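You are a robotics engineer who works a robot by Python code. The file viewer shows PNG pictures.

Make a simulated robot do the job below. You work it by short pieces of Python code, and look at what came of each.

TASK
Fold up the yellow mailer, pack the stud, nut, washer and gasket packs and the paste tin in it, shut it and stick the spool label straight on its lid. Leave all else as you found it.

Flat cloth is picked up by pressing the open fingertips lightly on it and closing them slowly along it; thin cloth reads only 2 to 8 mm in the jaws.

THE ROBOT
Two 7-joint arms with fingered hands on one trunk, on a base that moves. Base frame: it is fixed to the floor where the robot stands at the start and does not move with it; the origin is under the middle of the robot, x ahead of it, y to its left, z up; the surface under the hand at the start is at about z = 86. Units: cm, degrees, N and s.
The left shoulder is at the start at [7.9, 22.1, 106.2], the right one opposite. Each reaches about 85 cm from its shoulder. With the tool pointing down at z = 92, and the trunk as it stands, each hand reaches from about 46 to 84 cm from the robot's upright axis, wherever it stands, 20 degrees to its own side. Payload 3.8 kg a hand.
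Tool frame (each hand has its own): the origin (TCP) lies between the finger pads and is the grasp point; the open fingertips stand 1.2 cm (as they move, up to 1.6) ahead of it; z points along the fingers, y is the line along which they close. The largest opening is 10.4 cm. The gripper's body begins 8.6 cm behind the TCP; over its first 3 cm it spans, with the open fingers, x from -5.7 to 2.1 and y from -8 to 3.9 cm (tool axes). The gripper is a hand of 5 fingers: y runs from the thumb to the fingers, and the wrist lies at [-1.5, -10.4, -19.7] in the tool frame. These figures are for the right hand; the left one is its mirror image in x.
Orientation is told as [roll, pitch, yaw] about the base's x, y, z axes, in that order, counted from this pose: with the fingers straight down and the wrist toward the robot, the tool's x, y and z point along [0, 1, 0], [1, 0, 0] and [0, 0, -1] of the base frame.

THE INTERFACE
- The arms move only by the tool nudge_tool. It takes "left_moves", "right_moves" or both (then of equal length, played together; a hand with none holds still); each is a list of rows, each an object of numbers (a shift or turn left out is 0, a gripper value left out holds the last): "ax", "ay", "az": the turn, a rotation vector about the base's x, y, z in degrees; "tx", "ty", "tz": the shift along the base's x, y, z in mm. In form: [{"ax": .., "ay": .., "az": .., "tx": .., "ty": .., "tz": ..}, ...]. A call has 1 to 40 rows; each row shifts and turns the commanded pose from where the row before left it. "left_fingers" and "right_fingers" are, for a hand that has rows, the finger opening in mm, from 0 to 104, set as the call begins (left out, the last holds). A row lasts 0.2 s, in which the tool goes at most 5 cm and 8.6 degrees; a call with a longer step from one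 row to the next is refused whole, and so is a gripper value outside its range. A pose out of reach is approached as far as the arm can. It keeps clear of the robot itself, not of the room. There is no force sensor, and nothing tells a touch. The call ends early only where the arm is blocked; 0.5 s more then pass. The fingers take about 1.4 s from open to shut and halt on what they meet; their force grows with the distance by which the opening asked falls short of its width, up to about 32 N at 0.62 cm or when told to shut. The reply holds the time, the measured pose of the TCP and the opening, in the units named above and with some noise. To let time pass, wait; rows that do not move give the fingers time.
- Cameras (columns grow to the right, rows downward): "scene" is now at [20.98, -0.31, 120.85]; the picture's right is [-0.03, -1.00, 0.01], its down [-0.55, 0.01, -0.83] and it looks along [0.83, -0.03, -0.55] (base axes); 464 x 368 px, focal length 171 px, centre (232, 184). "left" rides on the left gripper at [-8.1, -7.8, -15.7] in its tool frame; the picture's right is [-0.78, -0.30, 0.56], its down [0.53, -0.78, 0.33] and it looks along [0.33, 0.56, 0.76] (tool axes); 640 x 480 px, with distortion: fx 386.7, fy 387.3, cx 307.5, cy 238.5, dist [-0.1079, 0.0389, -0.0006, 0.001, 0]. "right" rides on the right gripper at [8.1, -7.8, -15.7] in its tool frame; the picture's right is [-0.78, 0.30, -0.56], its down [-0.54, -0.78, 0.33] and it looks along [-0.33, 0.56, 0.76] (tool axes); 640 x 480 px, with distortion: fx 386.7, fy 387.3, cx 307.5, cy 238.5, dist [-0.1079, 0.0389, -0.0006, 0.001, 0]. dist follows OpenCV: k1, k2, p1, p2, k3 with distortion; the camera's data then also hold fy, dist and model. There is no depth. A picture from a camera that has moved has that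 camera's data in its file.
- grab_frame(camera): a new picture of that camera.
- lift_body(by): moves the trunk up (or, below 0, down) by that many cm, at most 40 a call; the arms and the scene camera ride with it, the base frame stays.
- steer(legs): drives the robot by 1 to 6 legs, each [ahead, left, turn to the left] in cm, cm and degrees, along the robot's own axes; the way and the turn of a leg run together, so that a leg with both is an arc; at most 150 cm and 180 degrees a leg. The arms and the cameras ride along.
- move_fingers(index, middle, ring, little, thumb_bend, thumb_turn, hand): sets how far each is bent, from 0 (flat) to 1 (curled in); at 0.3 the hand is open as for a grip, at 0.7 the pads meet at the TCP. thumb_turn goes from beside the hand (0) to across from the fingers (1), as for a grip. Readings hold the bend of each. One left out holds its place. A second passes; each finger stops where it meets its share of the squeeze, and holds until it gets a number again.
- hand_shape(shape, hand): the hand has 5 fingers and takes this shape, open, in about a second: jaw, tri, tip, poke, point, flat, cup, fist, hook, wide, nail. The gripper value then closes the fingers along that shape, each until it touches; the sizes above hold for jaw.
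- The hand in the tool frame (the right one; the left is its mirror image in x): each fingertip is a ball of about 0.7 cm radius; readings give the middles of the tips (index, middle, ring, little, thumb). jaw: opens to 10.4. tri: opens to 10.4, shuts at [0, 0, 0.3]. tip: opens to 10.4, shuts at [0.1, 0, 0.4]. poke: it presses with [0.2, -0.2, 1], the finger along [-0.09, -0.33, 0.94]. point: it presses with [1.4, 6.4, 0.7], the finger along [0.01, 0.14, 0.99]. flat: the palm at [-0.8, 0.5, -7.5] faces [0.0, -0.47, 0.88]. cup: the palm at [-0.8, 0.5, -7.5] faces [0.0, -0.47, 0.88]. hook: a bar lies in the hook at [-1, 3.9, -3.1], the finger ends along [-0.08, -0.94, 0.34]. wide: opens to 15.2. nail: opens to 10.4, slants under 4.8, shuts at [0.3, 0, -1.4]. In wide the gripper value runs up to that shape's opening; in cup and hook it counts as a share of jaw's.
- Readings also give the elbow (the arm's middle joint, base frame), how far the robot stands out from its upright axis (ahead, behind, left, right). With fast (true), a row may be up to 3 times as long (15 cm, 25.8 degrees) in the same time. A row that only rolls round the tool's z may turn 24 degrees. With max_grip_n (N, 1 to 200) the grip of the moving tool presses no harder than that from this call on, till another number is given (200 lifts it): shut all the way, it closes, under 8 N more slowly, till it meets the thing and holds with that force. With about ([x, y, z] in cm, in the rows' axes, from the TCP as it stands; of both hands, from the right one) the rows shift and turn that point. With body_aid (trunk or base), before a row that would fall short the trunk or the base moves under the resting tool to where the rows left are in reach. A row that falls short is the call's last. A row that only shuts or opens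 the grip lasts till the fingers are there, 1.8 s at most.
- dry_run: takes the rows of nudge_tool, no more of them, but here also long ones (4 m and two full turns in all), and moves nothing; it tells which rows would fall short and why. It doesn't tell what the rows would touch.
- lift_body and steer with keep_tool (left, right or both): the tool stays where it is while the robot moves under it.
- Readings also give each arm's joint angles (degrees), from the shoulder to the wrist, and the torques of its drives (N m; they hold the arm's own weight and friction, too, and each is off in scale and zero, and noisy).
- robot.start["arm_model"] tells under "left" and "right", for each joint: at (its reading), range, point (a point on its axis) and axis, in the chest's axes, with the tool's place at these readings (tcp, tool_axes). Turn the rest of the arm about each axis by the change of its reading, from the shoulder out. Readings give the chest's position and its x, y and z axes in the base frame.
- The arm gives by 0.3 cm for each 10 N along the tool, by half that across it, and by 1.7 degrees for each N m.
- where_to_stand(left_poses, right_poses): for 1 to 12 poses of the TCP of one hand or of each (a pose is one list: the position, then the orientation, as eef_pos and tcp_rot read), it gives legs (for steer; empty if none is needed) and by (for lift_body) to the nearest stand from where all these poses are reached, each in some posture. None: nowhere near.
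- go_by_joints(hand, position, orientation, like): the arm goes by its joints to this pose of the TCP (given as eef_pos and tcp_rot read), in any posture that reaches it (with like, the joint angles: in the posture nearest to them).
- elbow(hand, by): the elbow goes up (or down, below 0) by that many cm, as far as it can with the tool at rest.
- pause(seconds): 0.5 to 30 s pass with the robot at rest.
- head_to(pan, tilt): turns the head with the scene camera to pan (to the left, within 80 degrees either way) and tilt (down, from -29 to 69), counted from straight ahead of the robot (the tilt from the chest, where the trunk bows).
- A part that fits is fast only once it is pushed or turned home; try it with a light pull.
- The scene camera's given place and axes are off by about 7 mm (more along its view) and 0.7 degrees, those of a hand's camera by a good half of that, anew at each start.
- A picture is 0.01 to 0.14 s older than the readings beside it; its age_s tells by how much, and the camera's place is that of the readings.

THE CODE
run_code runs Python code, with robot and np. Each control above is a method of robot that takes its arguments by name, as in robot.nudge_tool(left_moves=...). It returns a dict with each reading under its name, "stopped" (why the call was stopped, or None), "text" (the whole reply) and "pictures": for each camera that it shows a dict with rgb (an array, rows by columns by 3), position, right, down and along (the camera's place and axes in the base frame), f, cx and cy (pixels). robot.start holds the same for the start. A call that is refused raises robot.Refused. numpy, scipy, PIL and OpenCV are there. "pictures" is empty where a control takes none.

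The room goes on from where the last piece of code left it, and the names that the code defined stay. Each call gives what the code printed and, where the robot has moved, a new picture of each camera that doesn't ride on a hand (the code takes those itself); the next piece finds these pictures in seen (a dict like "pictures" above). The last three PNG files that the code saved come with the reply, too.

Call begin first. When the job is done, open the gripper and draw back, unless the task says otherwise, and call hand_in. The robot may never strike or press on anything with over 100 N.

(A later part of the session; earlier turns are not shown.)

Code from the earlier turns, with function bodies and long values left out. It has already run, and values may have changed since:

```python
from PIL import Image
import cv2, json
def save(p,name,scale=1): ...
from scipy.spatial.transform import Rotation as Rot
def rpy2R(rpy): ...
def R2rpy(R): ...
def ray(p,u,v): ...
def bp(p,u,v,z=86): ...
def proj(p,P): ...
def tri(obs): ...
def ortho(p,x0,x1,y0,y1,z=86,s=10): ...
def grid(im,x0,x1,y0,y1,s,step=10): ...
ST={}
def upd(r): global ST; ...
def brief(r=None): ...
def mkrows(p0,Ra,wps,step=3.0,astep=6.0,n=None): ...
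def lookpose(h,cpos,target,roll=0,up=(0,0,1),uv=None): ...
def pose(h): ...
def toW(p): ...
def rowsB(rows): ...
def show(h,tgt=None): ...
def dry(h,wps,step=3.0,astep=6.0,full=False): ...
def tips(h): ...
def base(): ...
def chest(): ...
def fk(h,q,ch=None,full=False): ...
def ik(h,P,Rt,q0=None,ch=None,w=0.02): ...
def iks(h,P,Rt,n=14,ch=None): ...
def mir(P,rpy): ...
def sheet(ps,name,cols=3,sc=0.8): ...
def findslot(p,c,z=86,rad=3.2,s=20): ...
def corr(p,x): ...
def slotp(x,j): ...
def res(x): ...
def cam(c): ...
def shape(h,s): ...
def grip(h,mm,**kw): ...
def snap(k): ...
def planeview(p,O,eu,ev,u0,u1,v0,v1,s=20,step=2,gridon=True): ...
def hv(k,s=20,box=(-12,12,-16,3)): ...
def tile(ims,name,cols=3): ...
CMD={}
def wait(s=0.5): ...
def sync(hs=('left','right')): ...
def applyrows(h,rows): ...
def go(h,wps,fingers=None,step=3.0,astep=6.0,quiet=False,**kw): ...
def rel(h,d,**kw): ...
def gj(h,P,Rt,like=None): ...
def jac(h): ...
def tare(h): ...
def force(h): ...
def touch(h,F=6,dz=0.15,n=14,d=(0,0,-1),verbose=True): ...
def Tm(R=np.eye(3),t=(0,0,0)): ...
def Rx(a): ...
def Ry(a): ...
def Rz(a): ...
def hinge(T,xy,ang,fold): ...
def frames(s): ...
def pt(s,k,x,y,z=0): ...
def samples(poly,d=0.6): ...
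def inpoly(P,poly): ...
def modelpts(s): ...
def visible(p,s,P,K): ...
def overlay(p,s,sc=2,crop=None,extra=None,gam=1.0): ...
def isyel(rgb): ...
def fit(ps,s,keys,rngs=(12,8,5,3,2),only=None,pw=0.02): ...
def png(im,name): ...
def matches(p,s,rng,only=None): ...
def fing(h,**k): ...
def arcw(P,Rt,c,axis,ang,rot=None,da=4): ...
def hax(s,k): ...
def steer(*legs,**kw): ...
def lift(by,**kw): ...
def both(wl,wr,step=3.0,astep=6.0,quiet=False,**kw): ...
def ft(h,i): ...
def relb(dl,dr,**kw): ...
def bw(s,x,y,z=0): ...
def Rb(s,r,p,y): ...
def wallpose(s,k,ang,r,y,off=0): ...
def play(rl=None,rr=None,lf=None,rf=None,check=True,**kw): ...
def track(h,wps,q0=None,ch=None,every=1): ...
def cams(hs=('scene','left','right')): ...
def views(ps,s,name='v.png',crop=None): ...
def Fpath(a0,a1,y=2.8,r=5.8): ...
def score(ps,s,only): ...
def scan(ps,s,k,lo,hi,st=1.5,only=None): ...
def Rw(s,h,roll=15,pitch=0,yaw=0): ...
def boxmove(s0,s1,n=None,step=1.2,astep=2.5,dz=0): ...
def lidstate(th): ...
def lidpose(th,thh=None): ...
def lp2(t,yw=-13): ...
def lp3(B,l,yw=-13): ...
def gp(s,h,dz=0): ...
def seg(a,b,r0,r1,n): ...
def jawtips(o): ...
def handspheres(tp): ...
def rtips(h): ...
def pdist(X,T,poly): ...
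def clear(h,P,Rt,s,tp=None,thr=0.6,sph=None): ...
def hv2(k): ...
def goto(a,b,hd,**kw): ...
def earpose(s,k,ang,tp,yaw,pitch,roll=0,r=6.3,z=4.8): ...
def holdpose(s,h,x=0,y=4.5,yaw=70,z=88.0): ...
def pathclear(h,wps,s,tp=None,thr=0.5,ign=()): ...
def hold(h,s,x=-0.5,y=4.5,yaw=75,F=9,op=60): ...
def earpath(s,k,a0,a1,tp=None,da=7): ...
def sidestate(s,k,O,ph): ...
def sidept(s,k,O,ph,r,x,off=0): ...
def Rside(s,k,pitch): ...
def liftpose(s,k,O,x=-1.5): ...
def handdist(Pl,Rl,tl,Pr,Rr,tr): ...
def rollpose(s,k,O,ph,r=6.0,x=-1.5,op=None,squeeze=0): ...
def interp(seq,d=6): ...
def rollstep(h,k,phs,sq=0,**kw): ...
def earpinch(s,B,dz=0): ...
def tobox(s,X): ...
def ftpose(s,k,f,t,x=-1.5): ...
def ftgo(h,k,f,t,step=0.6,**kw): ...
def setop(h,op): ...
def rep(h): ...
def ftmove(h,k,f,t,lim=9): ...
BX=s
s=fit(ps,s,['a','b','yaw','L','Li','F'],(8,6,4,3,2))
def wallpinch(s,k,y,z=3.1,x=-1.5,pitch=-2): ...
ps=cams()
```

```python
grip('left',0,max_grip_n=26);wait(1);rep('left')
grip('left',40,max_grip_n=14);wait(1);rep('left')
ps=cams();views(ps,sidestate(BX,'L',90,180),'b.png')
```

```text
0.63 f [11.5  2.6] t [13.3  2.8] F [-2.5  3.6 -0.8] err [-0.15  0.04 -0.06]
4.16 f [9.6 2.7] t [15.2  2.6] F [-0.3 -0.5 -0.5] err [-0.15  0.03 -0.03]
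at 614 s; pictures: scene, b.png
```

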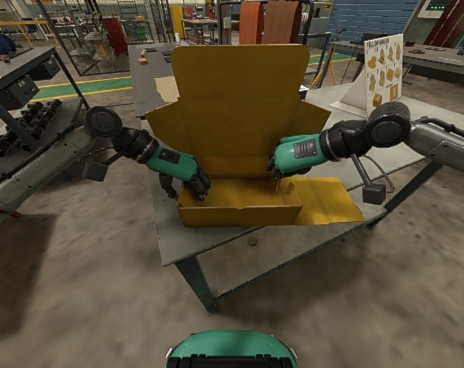

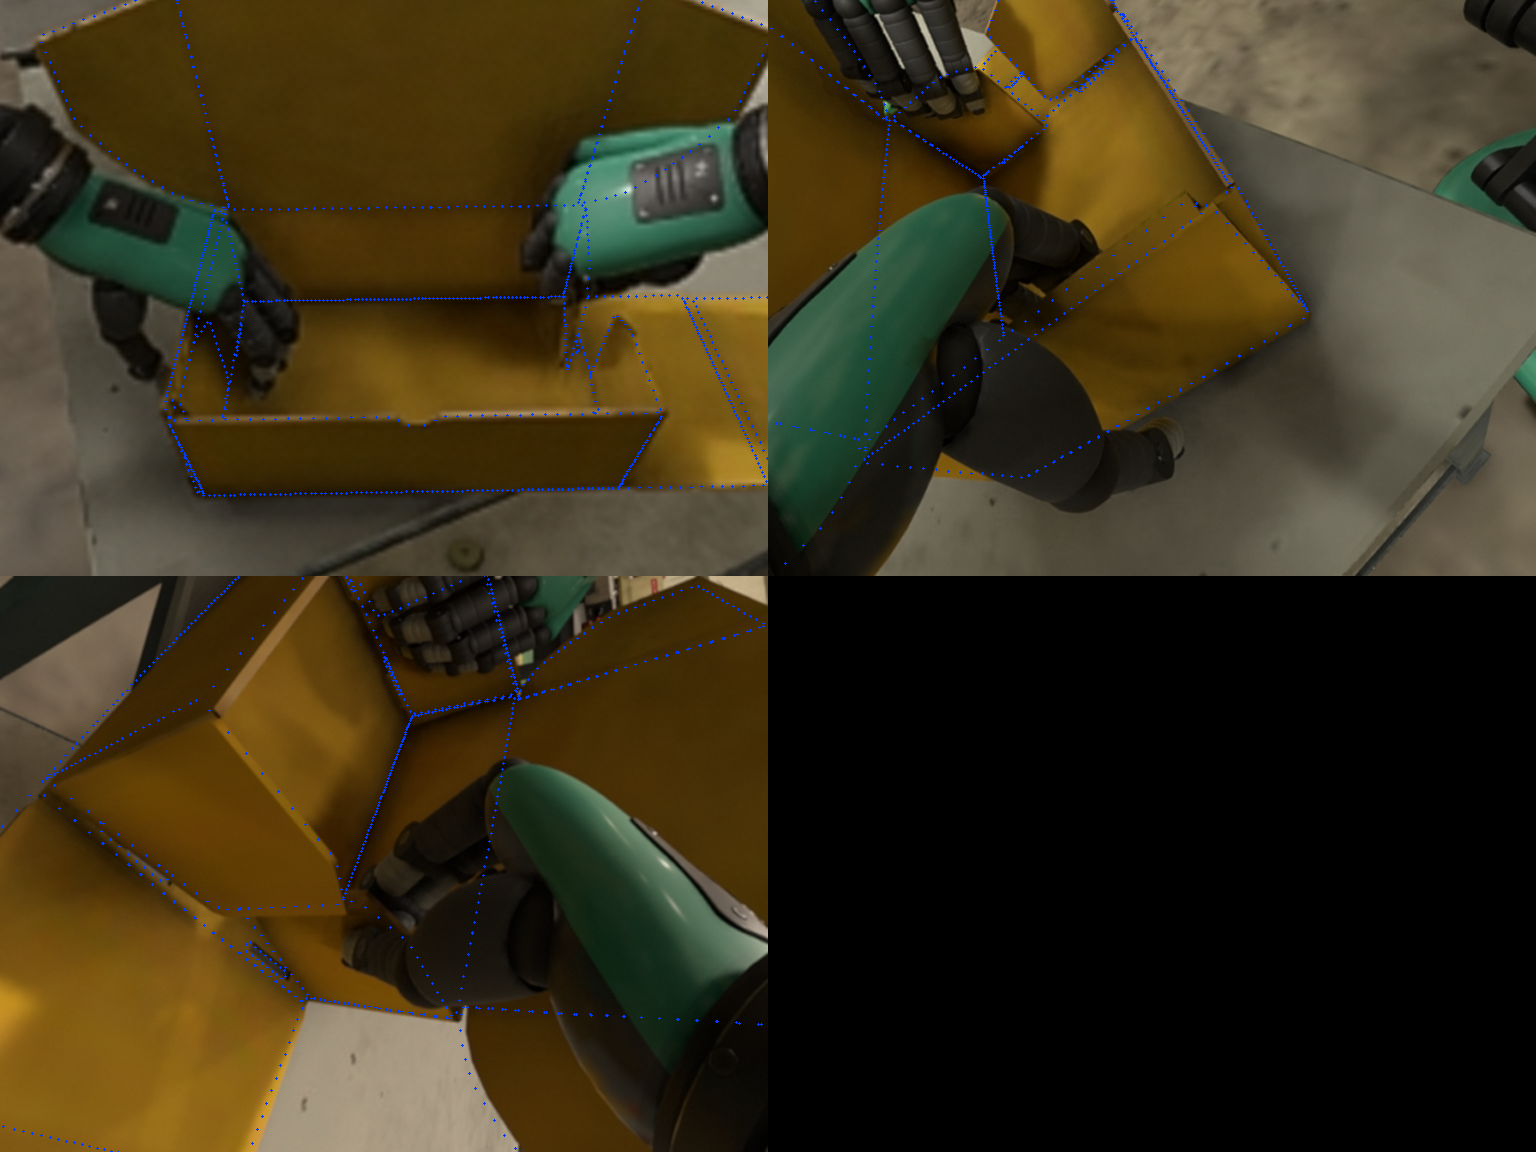

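```python
a=ps[2]
grip('left',62);wait(1);rep('left')
ps=cams();b=ps[2]
tile([overlay(p,None,4,(260,0,460,180),gam=0.5) for p in(a,b)],'r.png',2)
png(overlay(ps[0],None,8,(160,150,300,240),gam=0.6),'s.png')
```

```text
6.09 f [8.6 2.8] t [16.3  2.7] F [-0.7 -0.4 -0.5] err [-0.15  0.05 -0.02]
at 616 s; pictures: scene, r.png, s.png
```

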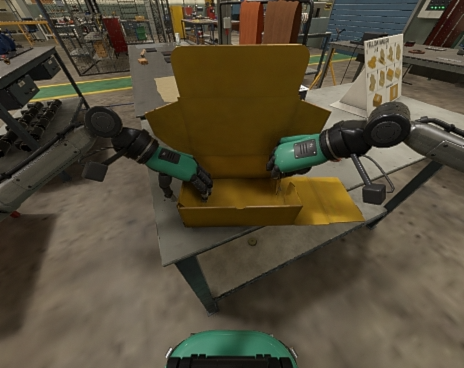

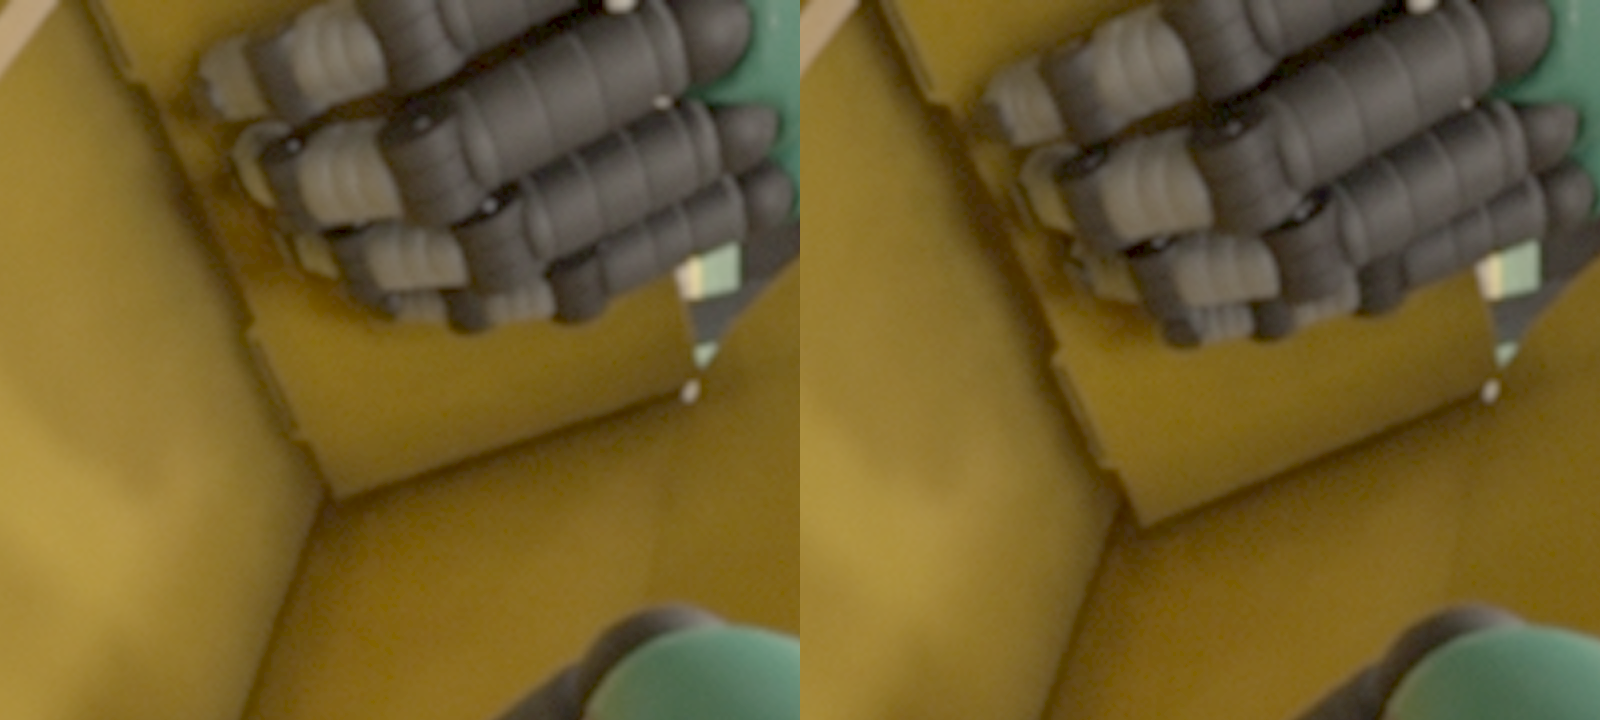

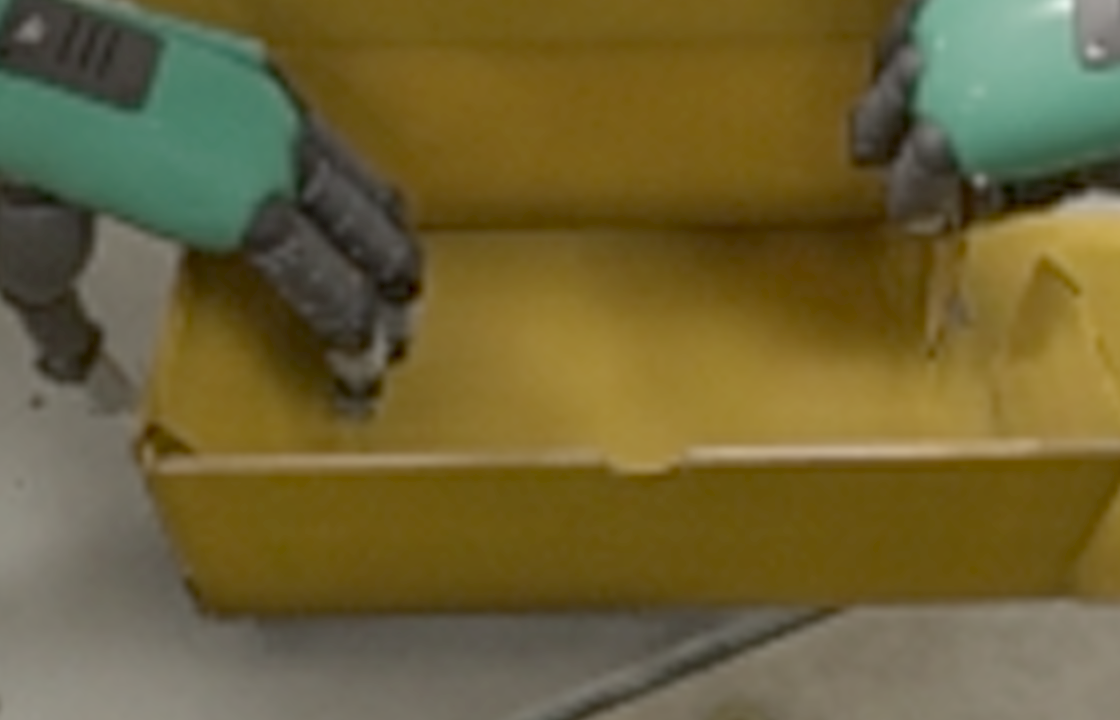

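```python
grip('left',0,max_grip_n=14);wait(1.5);rep('left')
ps=cams()
tile([overlay(ps[2],None,5,(270,0,440,150),gam=0.45),overlay(ps[1],None,5,(290,120,460,270),gam=0.6)],'r.png',2)
```

```text
1.25 f [11.1  2.8] t [13.2  2.7] F [-2.4  4.6 -1.2] err [ 0.02  0.18 -0.16]
at 620 s; pictures: scene, r.png
```

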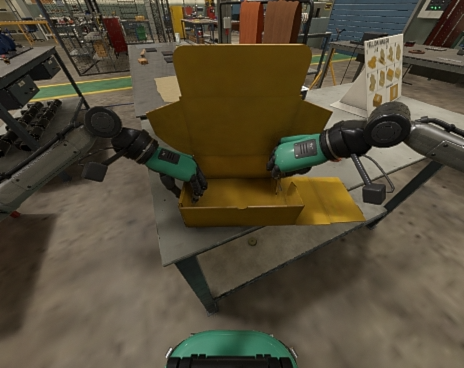

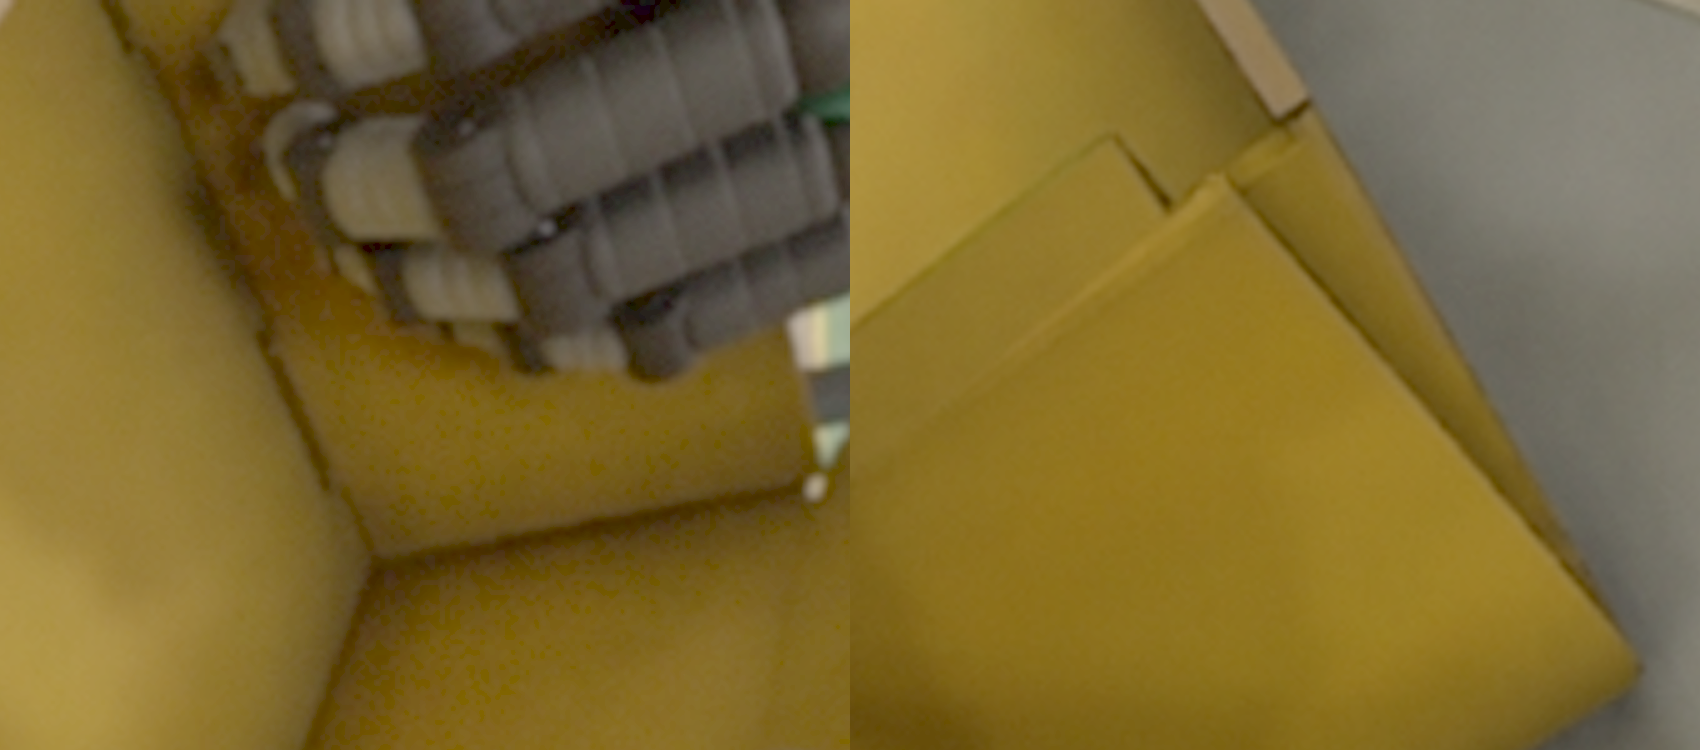

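```python
import inspect,time
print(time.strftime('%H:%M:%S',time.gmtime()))
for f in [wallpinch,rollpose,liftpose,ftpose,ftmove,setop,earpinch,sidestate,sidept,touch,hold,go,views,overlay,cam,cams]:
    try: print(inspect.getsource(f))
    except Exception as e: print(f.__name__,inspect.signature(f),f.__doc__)
print(BX)
show('left');show('right')
ps=cams()
views(ps,BX,'v')
```

```text
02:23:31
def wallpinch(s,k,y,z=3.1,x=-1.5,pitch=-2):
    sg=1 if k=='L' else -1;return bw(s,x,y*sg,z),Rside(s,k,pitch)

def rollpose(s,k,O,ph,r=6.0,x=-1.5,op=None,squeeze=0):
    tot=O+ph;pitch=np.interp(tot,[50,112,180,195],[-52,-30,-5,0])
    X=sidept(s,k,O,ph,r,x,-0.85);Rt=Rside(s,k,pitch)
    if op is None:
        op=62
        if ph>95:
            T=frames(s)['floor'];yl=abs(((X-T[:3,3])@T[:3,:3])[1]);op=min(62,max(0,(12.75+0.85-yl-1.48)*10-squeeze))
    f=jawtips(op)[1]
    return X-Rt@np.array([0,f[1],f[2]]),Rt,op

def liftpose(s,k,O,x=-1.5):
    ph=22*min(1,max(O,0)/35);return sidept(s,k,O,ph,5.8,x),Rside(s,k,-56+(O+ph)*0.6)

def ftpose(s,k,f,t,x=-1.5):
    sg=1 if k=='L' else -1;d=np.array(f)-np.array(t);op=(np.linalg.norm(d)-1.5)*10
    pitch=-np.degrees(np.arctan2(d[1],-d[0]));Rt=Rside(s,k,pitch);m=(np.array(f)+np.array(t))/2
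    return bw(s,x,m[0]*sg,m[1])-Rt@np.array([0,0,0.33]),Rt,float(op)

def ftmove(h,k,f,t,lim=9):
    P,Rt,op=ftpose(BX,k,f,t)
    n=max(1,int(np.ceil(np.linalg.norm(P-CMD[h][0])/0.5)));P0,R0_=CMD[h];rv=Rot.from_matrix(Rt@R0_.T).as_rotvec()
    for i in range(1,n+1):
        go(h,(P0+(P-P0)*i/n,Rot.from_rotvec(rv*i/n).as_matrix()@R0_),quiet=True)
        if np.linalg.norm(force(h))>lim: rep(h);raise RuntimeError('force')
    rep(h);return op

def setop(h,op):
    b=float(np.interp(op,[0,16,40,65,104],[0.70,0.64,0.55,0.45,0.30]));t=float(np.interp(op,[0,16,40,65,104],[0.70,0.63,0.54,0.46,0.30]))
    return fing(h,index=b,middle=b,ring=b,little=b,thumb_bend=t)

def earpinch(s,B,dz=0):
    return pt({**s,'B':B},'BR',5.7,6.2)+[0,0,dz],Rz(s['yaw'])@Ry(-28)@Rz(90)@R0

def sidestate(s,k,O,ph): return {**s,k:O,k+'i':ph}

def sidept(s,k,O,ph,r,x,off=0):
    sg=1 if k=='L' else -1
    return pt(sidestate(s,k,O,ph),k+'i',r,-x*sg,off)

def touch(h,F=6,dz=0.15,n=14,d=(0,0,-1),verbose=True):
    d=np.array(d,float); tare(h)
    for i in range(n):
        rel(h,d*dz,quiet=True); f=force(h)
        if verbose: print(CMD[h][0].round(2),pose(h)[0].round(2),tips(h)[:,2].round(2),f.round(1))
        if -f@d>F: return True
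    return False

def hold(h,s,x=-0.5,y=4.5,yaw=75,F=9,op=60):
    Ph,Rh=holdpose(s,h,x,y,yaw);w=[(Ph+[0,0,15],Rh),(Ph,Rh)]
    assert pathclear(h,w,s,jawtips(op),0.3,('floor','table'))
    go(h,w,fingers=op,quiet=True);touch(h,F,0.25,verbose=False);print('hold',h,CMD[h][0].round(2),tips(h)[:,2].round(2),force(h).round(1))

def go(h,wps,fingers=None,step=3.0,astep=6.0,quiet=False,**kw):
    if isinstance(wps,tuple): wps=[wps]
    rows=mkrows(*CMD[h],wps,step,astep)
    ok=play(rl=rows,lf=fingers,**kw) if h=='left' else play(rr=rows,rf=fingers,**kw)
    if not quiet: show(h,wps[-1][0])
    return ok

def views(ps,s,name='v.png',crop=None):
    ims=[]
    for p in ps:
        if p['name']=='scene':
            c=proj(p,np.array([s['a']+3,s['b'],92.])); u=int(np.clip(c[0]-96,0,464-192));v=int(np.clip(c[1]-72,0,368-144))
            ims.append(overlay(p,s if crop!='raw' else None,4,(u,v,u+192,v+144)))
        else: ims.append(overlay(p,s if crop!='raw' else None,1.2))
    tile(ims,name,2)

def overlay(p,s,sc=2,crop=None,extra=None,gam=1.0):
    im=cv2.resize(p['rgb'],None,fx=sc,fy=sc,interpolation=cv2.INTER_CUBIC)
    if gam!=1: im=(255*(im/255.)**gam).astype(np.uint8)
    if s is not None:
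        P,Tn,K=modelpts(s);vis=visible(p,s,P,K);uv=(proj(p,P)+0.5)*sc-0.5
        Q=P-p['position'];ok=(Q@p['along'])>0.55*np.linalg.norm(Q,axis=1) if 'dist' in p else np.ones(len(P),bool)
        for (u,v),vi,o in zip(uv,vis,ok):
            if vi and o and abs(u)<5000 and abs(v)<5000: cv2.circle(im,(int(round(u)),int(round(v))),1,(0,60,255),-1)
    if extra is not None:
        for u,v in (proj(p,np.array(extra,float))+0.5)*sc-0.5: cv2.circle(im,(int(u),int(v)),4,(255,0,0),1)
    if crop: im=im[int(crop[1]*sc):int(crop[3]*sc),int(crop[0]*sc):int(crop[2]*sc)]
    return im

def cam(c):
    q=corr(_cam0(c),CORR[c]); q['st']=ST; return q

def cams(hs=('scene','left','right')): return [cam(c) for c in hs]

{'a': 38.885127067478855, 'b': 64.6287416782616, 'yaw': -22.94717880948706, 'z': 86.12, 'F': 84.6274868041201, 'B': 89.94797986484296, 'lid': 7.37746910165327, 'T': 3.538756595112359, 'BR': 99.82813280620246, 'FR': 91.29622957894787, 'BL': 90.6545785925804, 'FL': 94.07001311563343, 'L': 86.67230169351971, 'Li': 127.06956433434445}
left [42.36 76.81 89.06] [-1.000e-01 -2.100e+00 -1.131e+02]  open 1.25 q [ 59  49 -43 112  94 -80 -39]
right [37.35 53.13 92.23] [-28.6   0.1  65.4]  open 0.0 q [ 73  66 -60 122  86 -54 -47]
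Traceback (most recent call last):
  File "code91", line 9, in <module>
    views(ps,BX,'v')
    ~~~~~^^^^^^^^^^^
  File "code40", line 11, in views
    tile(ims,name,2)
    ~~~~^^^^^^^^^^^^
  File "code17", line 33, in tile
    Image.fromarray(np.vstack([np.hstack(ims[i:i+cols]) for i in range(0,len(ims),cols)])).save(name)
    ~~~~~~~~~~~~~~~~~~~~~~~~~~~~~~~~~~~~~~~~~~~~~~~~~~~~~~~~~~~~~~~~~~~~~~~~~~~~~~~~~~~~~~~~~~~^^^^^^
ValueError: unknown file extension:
at 620 s; pictures: none, as the robot has not moved
```

```python
views(ps,BX,'v.png',crop='raw')
Image.fromarray(overlay(ps[1],None,2)).save('l.png')
Image.fromarray(overlay(ps[2],None,2)).save('r.png')
```

```text
at 620 s; pictures: v.png, l.png, r.png
```

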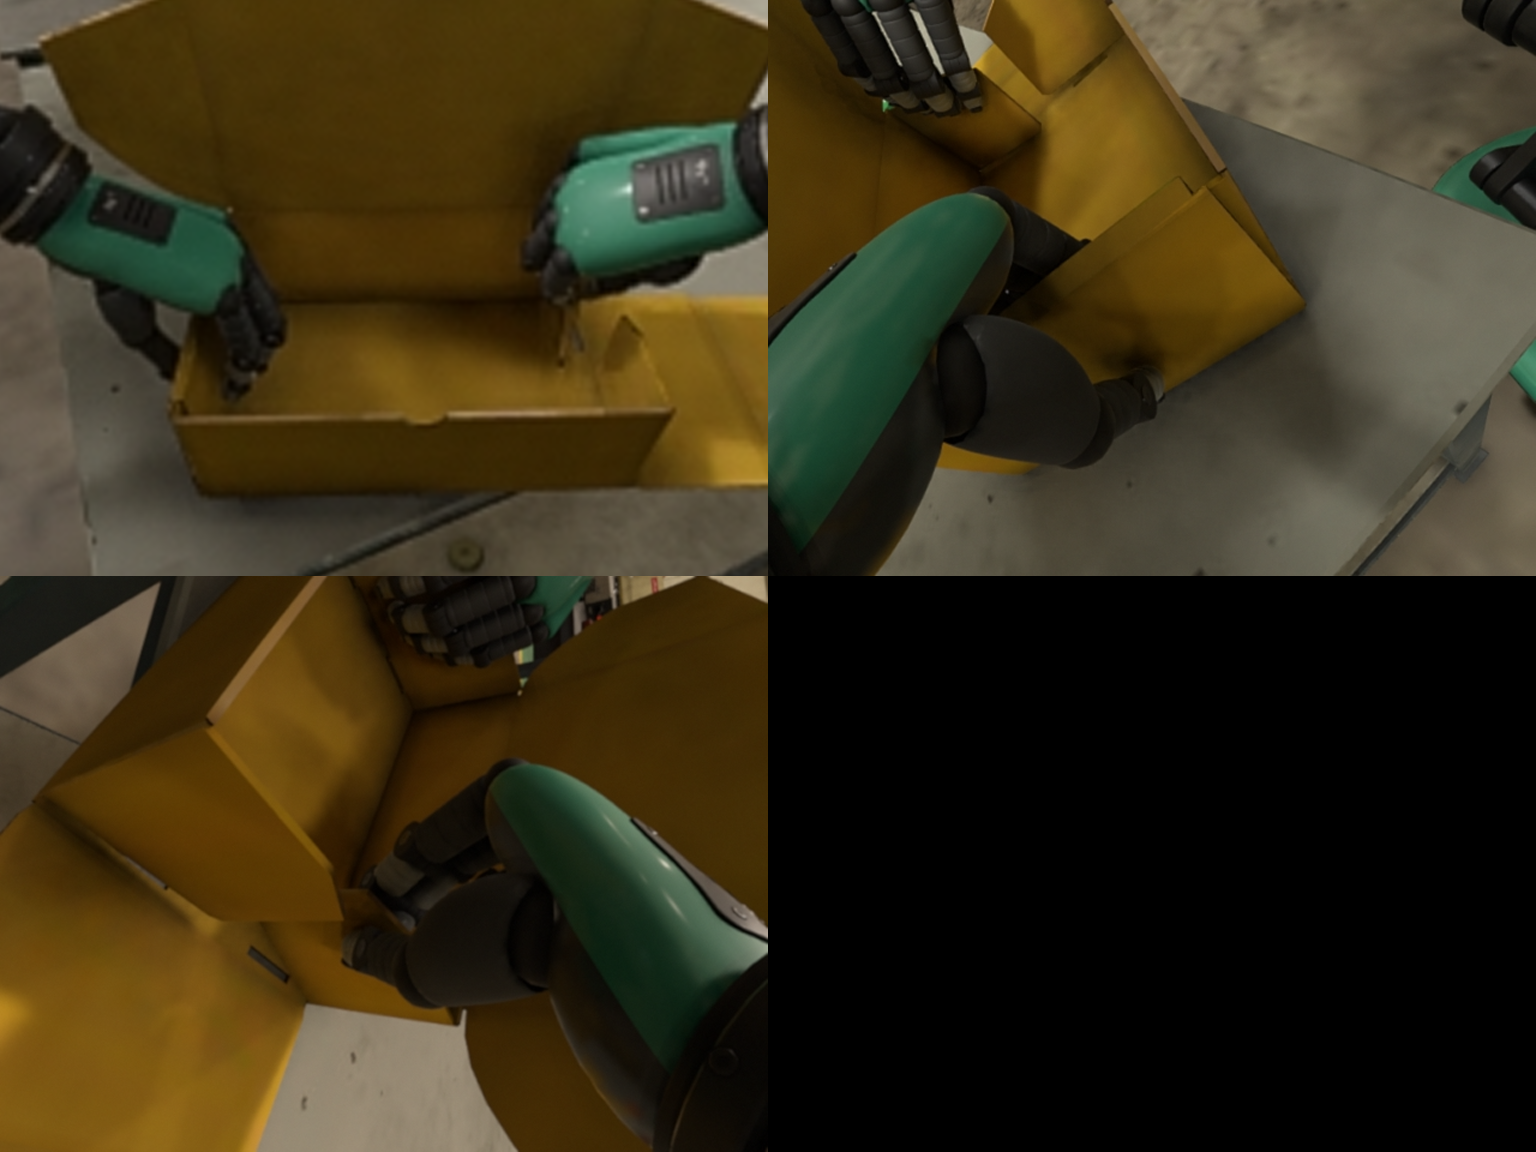

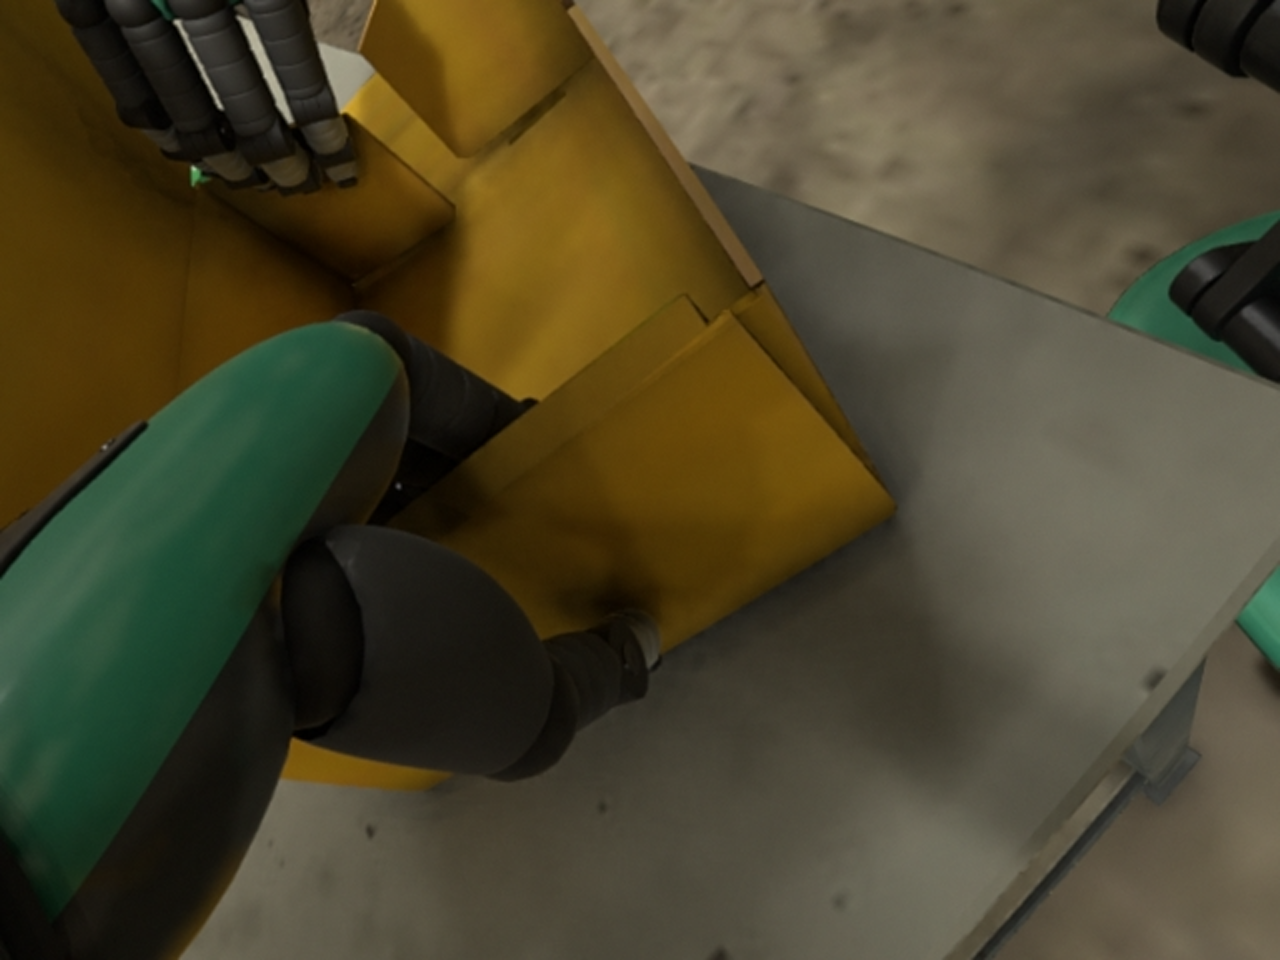

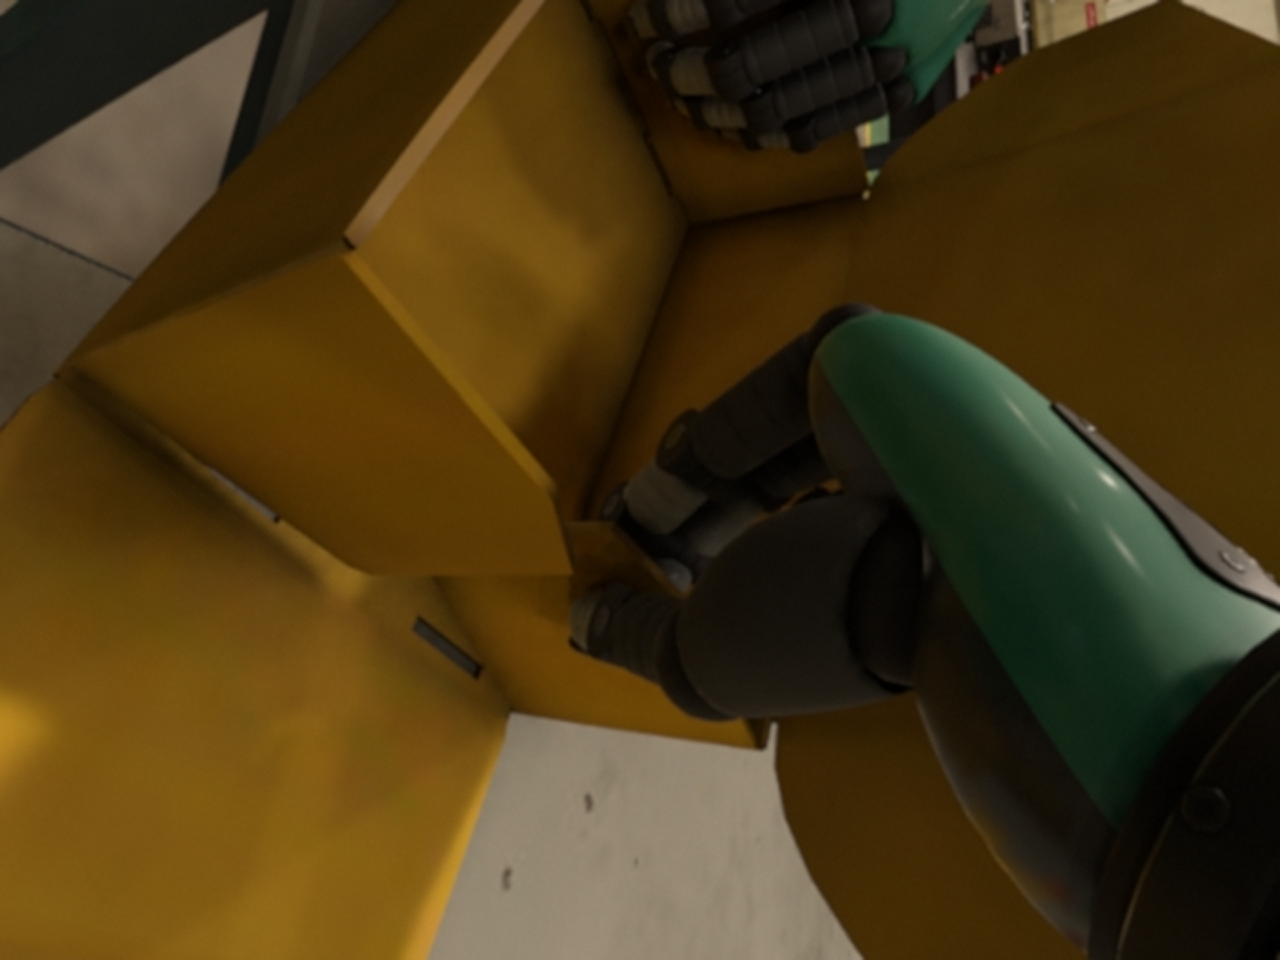

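```python
def zoom(p,X,w=60,h=45,sc=8,gam=0.6,s=None,extra=None):
    c=proj(p,np.array(X,float));u=int(np.clip(c[0]-w,0,p['rgb'].shape[1]-2*w));v=int(np.clip(c[1]-h,0,p['rgb'].shape[0]-2*h))
    return overlay(p,s,sc,(u,v,u+2*w,v+2*h),extra,gam)
z0=zoom(cam('right'),bw(BX,1,12.2,1.5),sc=6)
print(tobox(BX,tips('left')).round(2))
tare('left')
ims=[z0]
for i in range(8):
    rel('left',[0,0,-0.2],quiet=True);f=force('left')
    print(i,tobox(BX,pose('left')[0]).round(2),tobox(BX,tips('left'))[:,2].round(2),f.round(1))
    if i in(2,5): ims.append(zoom(cam('right'),bw(BX,1,12.2,1.5),sc=6))
    if f[2]>22: break
ims.append(zoom(cam('right'),bw(BX,1,12.2,1.5),sc=6))
while len(ims)<4: ims.append(ims[-1])
tile(ims,'v.png',2);show('left')
```

```text
[[-2.19 11.27  2.71]
 [-0.45 11.07  2.81]
 [ 1.12 11.17  3.03]
 [ 2.69 11.12  4.28]
 [-1.54 13.16  2.72]]
0 [-1.6  12.55  2.94] [2.71 2.81 3.13 4.28 2.72] [0.  0.8 2.2]
1 [-1.61 12.55  2.91] [2.68 2.78 3.1  4.25 2.69] [0.2 0.5 4.3]
2 [-1.5  12.63  2.73] [2.5  2.61 2.94 4.09 2.51] [-0.7  0.4  7.5]
3 [-1.5  12.63  2.71] [2.48 2.6  2.92 4.08 2.49] [-1.2  0.4  9.5]
4 [-1.57 12.64  2.73] [2.5  2.62 2.95 4.1  2.51] [-1.3 -0.6 11.9]
5 [-1.43 12.54  2.51] [2.28 2.4  2.71 3.89 2.28] [-0.8 -0.2 12.1]
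6 [-1.55 12.59  2.36] [2.13 2.25 2.56 3.74 2.15] [-0.5  0.  12.3]
7 [-1.48 12.61  2.09] [1.86 1.98 2.29 3.47 1.87] [ 0.8 -1.8 11.9]
left [42.44 76.82 88.21] [   0.4   -2.5 -113. ]  open 1.23 q [ 58  49 -43 111  93 -78 -40]
at 624 s; pictures: scene, v.png
```

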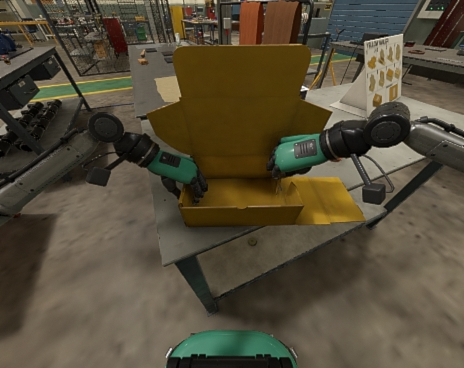

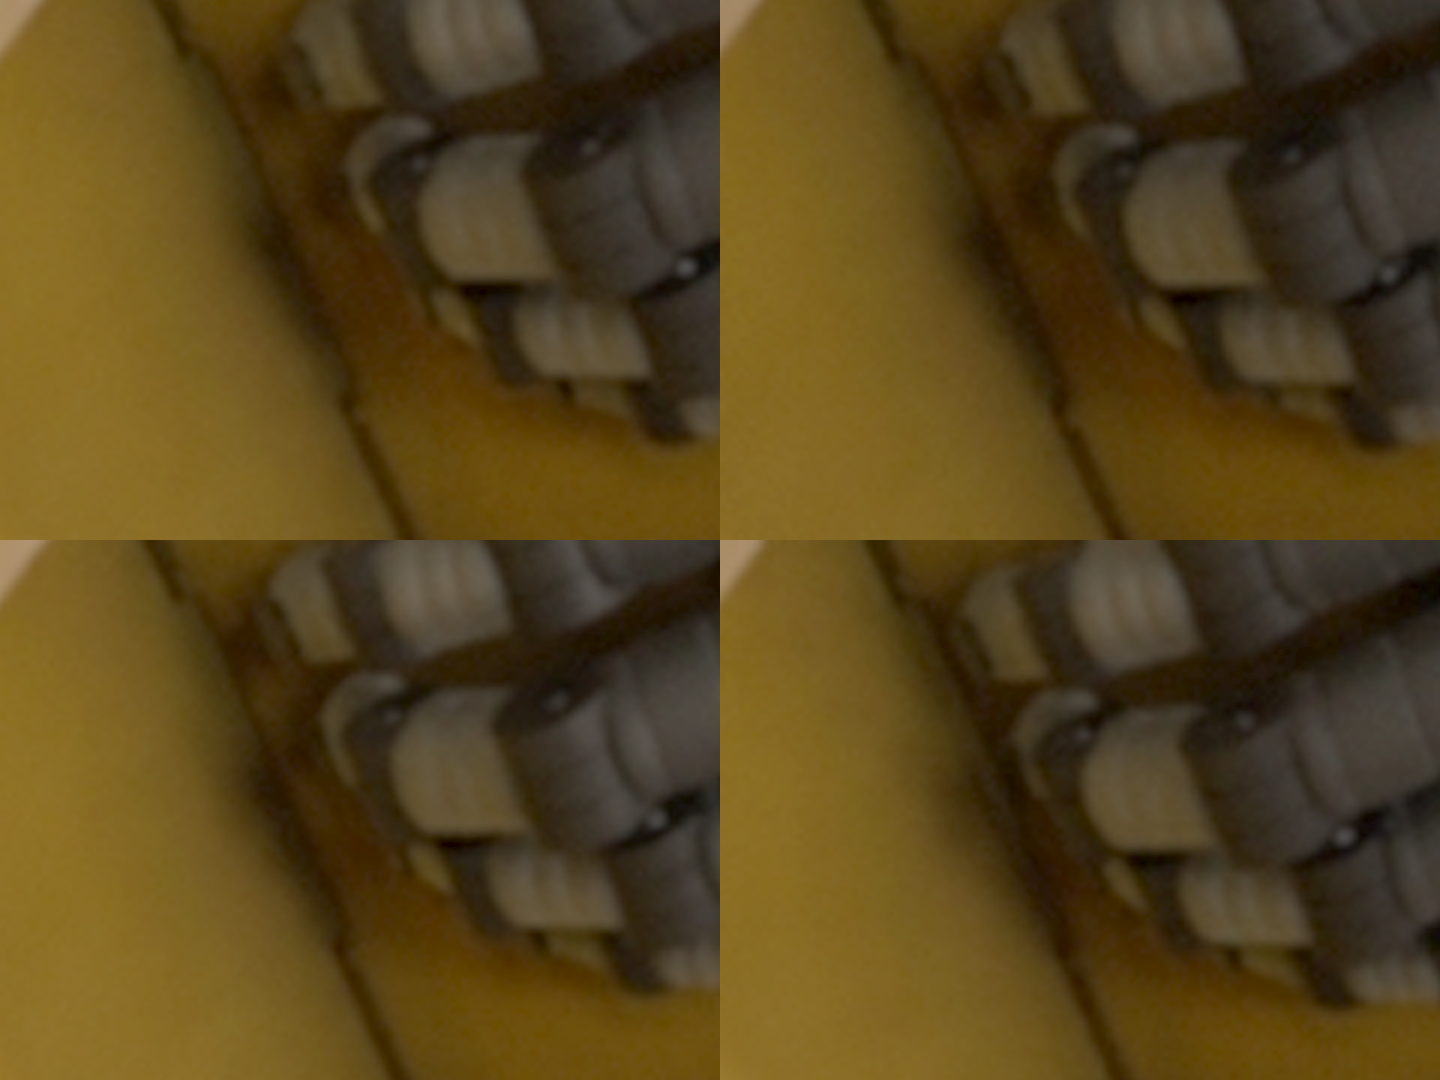

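```python
ims=[]
for i in range(8):
    rel('left',[0,0,-0.2],quiet=True);f=force('left')
    print(i,tobox(BX,pose('left')[0]).round(2),tobox(BX,tips('left'))[:,2].round(2),f.round(1))
    if f[2]>24 or tobox(BX,tips('left'))[:,2].min()<1.1: break
ps=cams()
ims=[zoom(ps[2],bw(BX,1,12.2,1.5),sc=6),zoom(ps[2],bw(BX,6,12.2,7),sc=6),zoom(ps[1],bw(BX,-6,12.2,8),sc=6),zoom(ps[0],bw(BX,-4,12.2,6),w=30,h=22.5 and 22,sc=12)]
ims=[cv2.resize(i,(720,540)) for i in ims]
tile(ims,'v.png',2);show('left')
```

```text
0 [-1.39 12.52  1.84] [1.61 1.73 2.   3.21 1.62] [-0.7 -2.8 11.9]
1 [-1.57 12.65  1.76] [1.53 1.65 1.93 3.13 1.54] [ 0.5 -3.3 12.5]
2 [-1.55 12.65  1.7 ] [1.47 1.59 1.87 3.07 1.48] [ 0.8 -4.  12.3]
3 [-1.52 12.51  1.35] [1.12 1.24 1.51 2.72 1.13] [-0.1 -3.3 13.7]
4 [-1.45 12.52  1.31] [1.13 1.2  1.48 2.69 1.12] [ 0.8 -4.8 13.6]
5 [-1.45 12.55  1.26] [1.02 1.14 1.34 2.64 1.04] [ 1.1 -2.8 15.7]
left [42.45 76.75 87.38] [   0.5   -2.  -113. ]  open 1.2 q [ 58  50 -45 111  93 -77 -41]
at 628 s; pictures: scene, v.png
```

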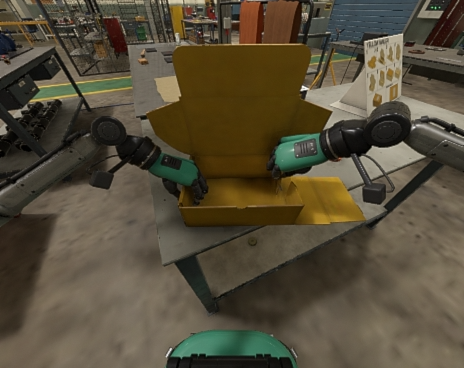

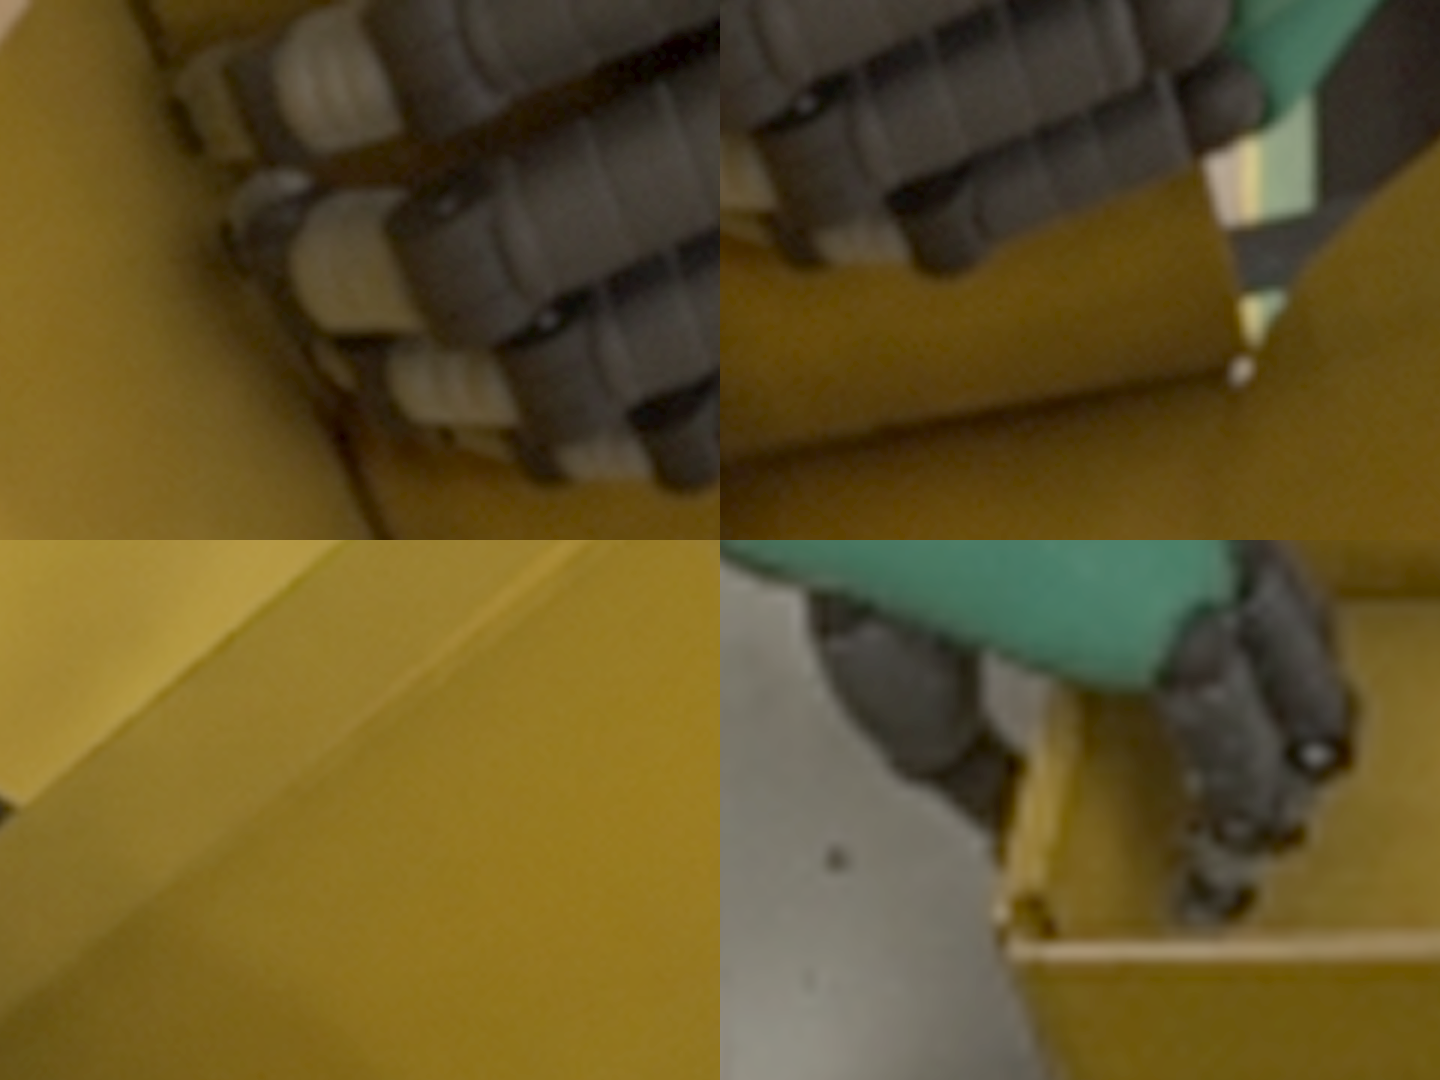

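```python
grip('left',0,max_grip_n=30);wait(0.5);show('left');print(tobox(BX,tips('left')).round(2),force('left').round(1))
z1=zoom(cam('right'),bw(BX,1,12.2,1.5),sc=6)
rel('left',[0,0,0.25],quiet=True)
setop('left',22);show('left');print(tobox(BX,tips('left')).round(2),force('left').round(1))
ps=cams()
z2=zoom(ps[2],bw(BX,1,12.2,1.5),sc=6)
ims=[z1,z2,zoom(ps[1],bw(BX,-8,12.2,8),w=120,h=90,sc=3),zoom(ps[0],bw(BX,-4,12.2,6),w=30,h=22,sc=12)]
ims=[cv2.resize(i,(720,540)) for i in ims]
tile(ims,'v.png',2)
```

```text
left [42.53 76.82 87.46] [   0.4   -1.8 -113.2]  open 1.02 q [ 58  50 -45 111  93 -78 -41]
[[-1.84 11.43  1.08]
 [-0.25 11.33  1.22]
 [ 1.32 11.38  1.38]
 [ 2.97 11.21  2.83]
 [-1.4  13.11  1.15]] [ 0.8 -2.7 15.1]
left [42.44 76.34 87.45] [   0.6   -2.6 -113. ]  open 2.59 q [ 58  49 -45 111  93 -77 -41]
[[-2.02  9.79  1.04]
 [-0.24 10.13  1.2 ]
 [ 1.53 10.27  1.44]
 [ 2.94  9.93  2.86]
 [-0.94 13.84  1.17]] [  1.  -14.4  10.1]
at 631 s; pictures: scene, v.png
```

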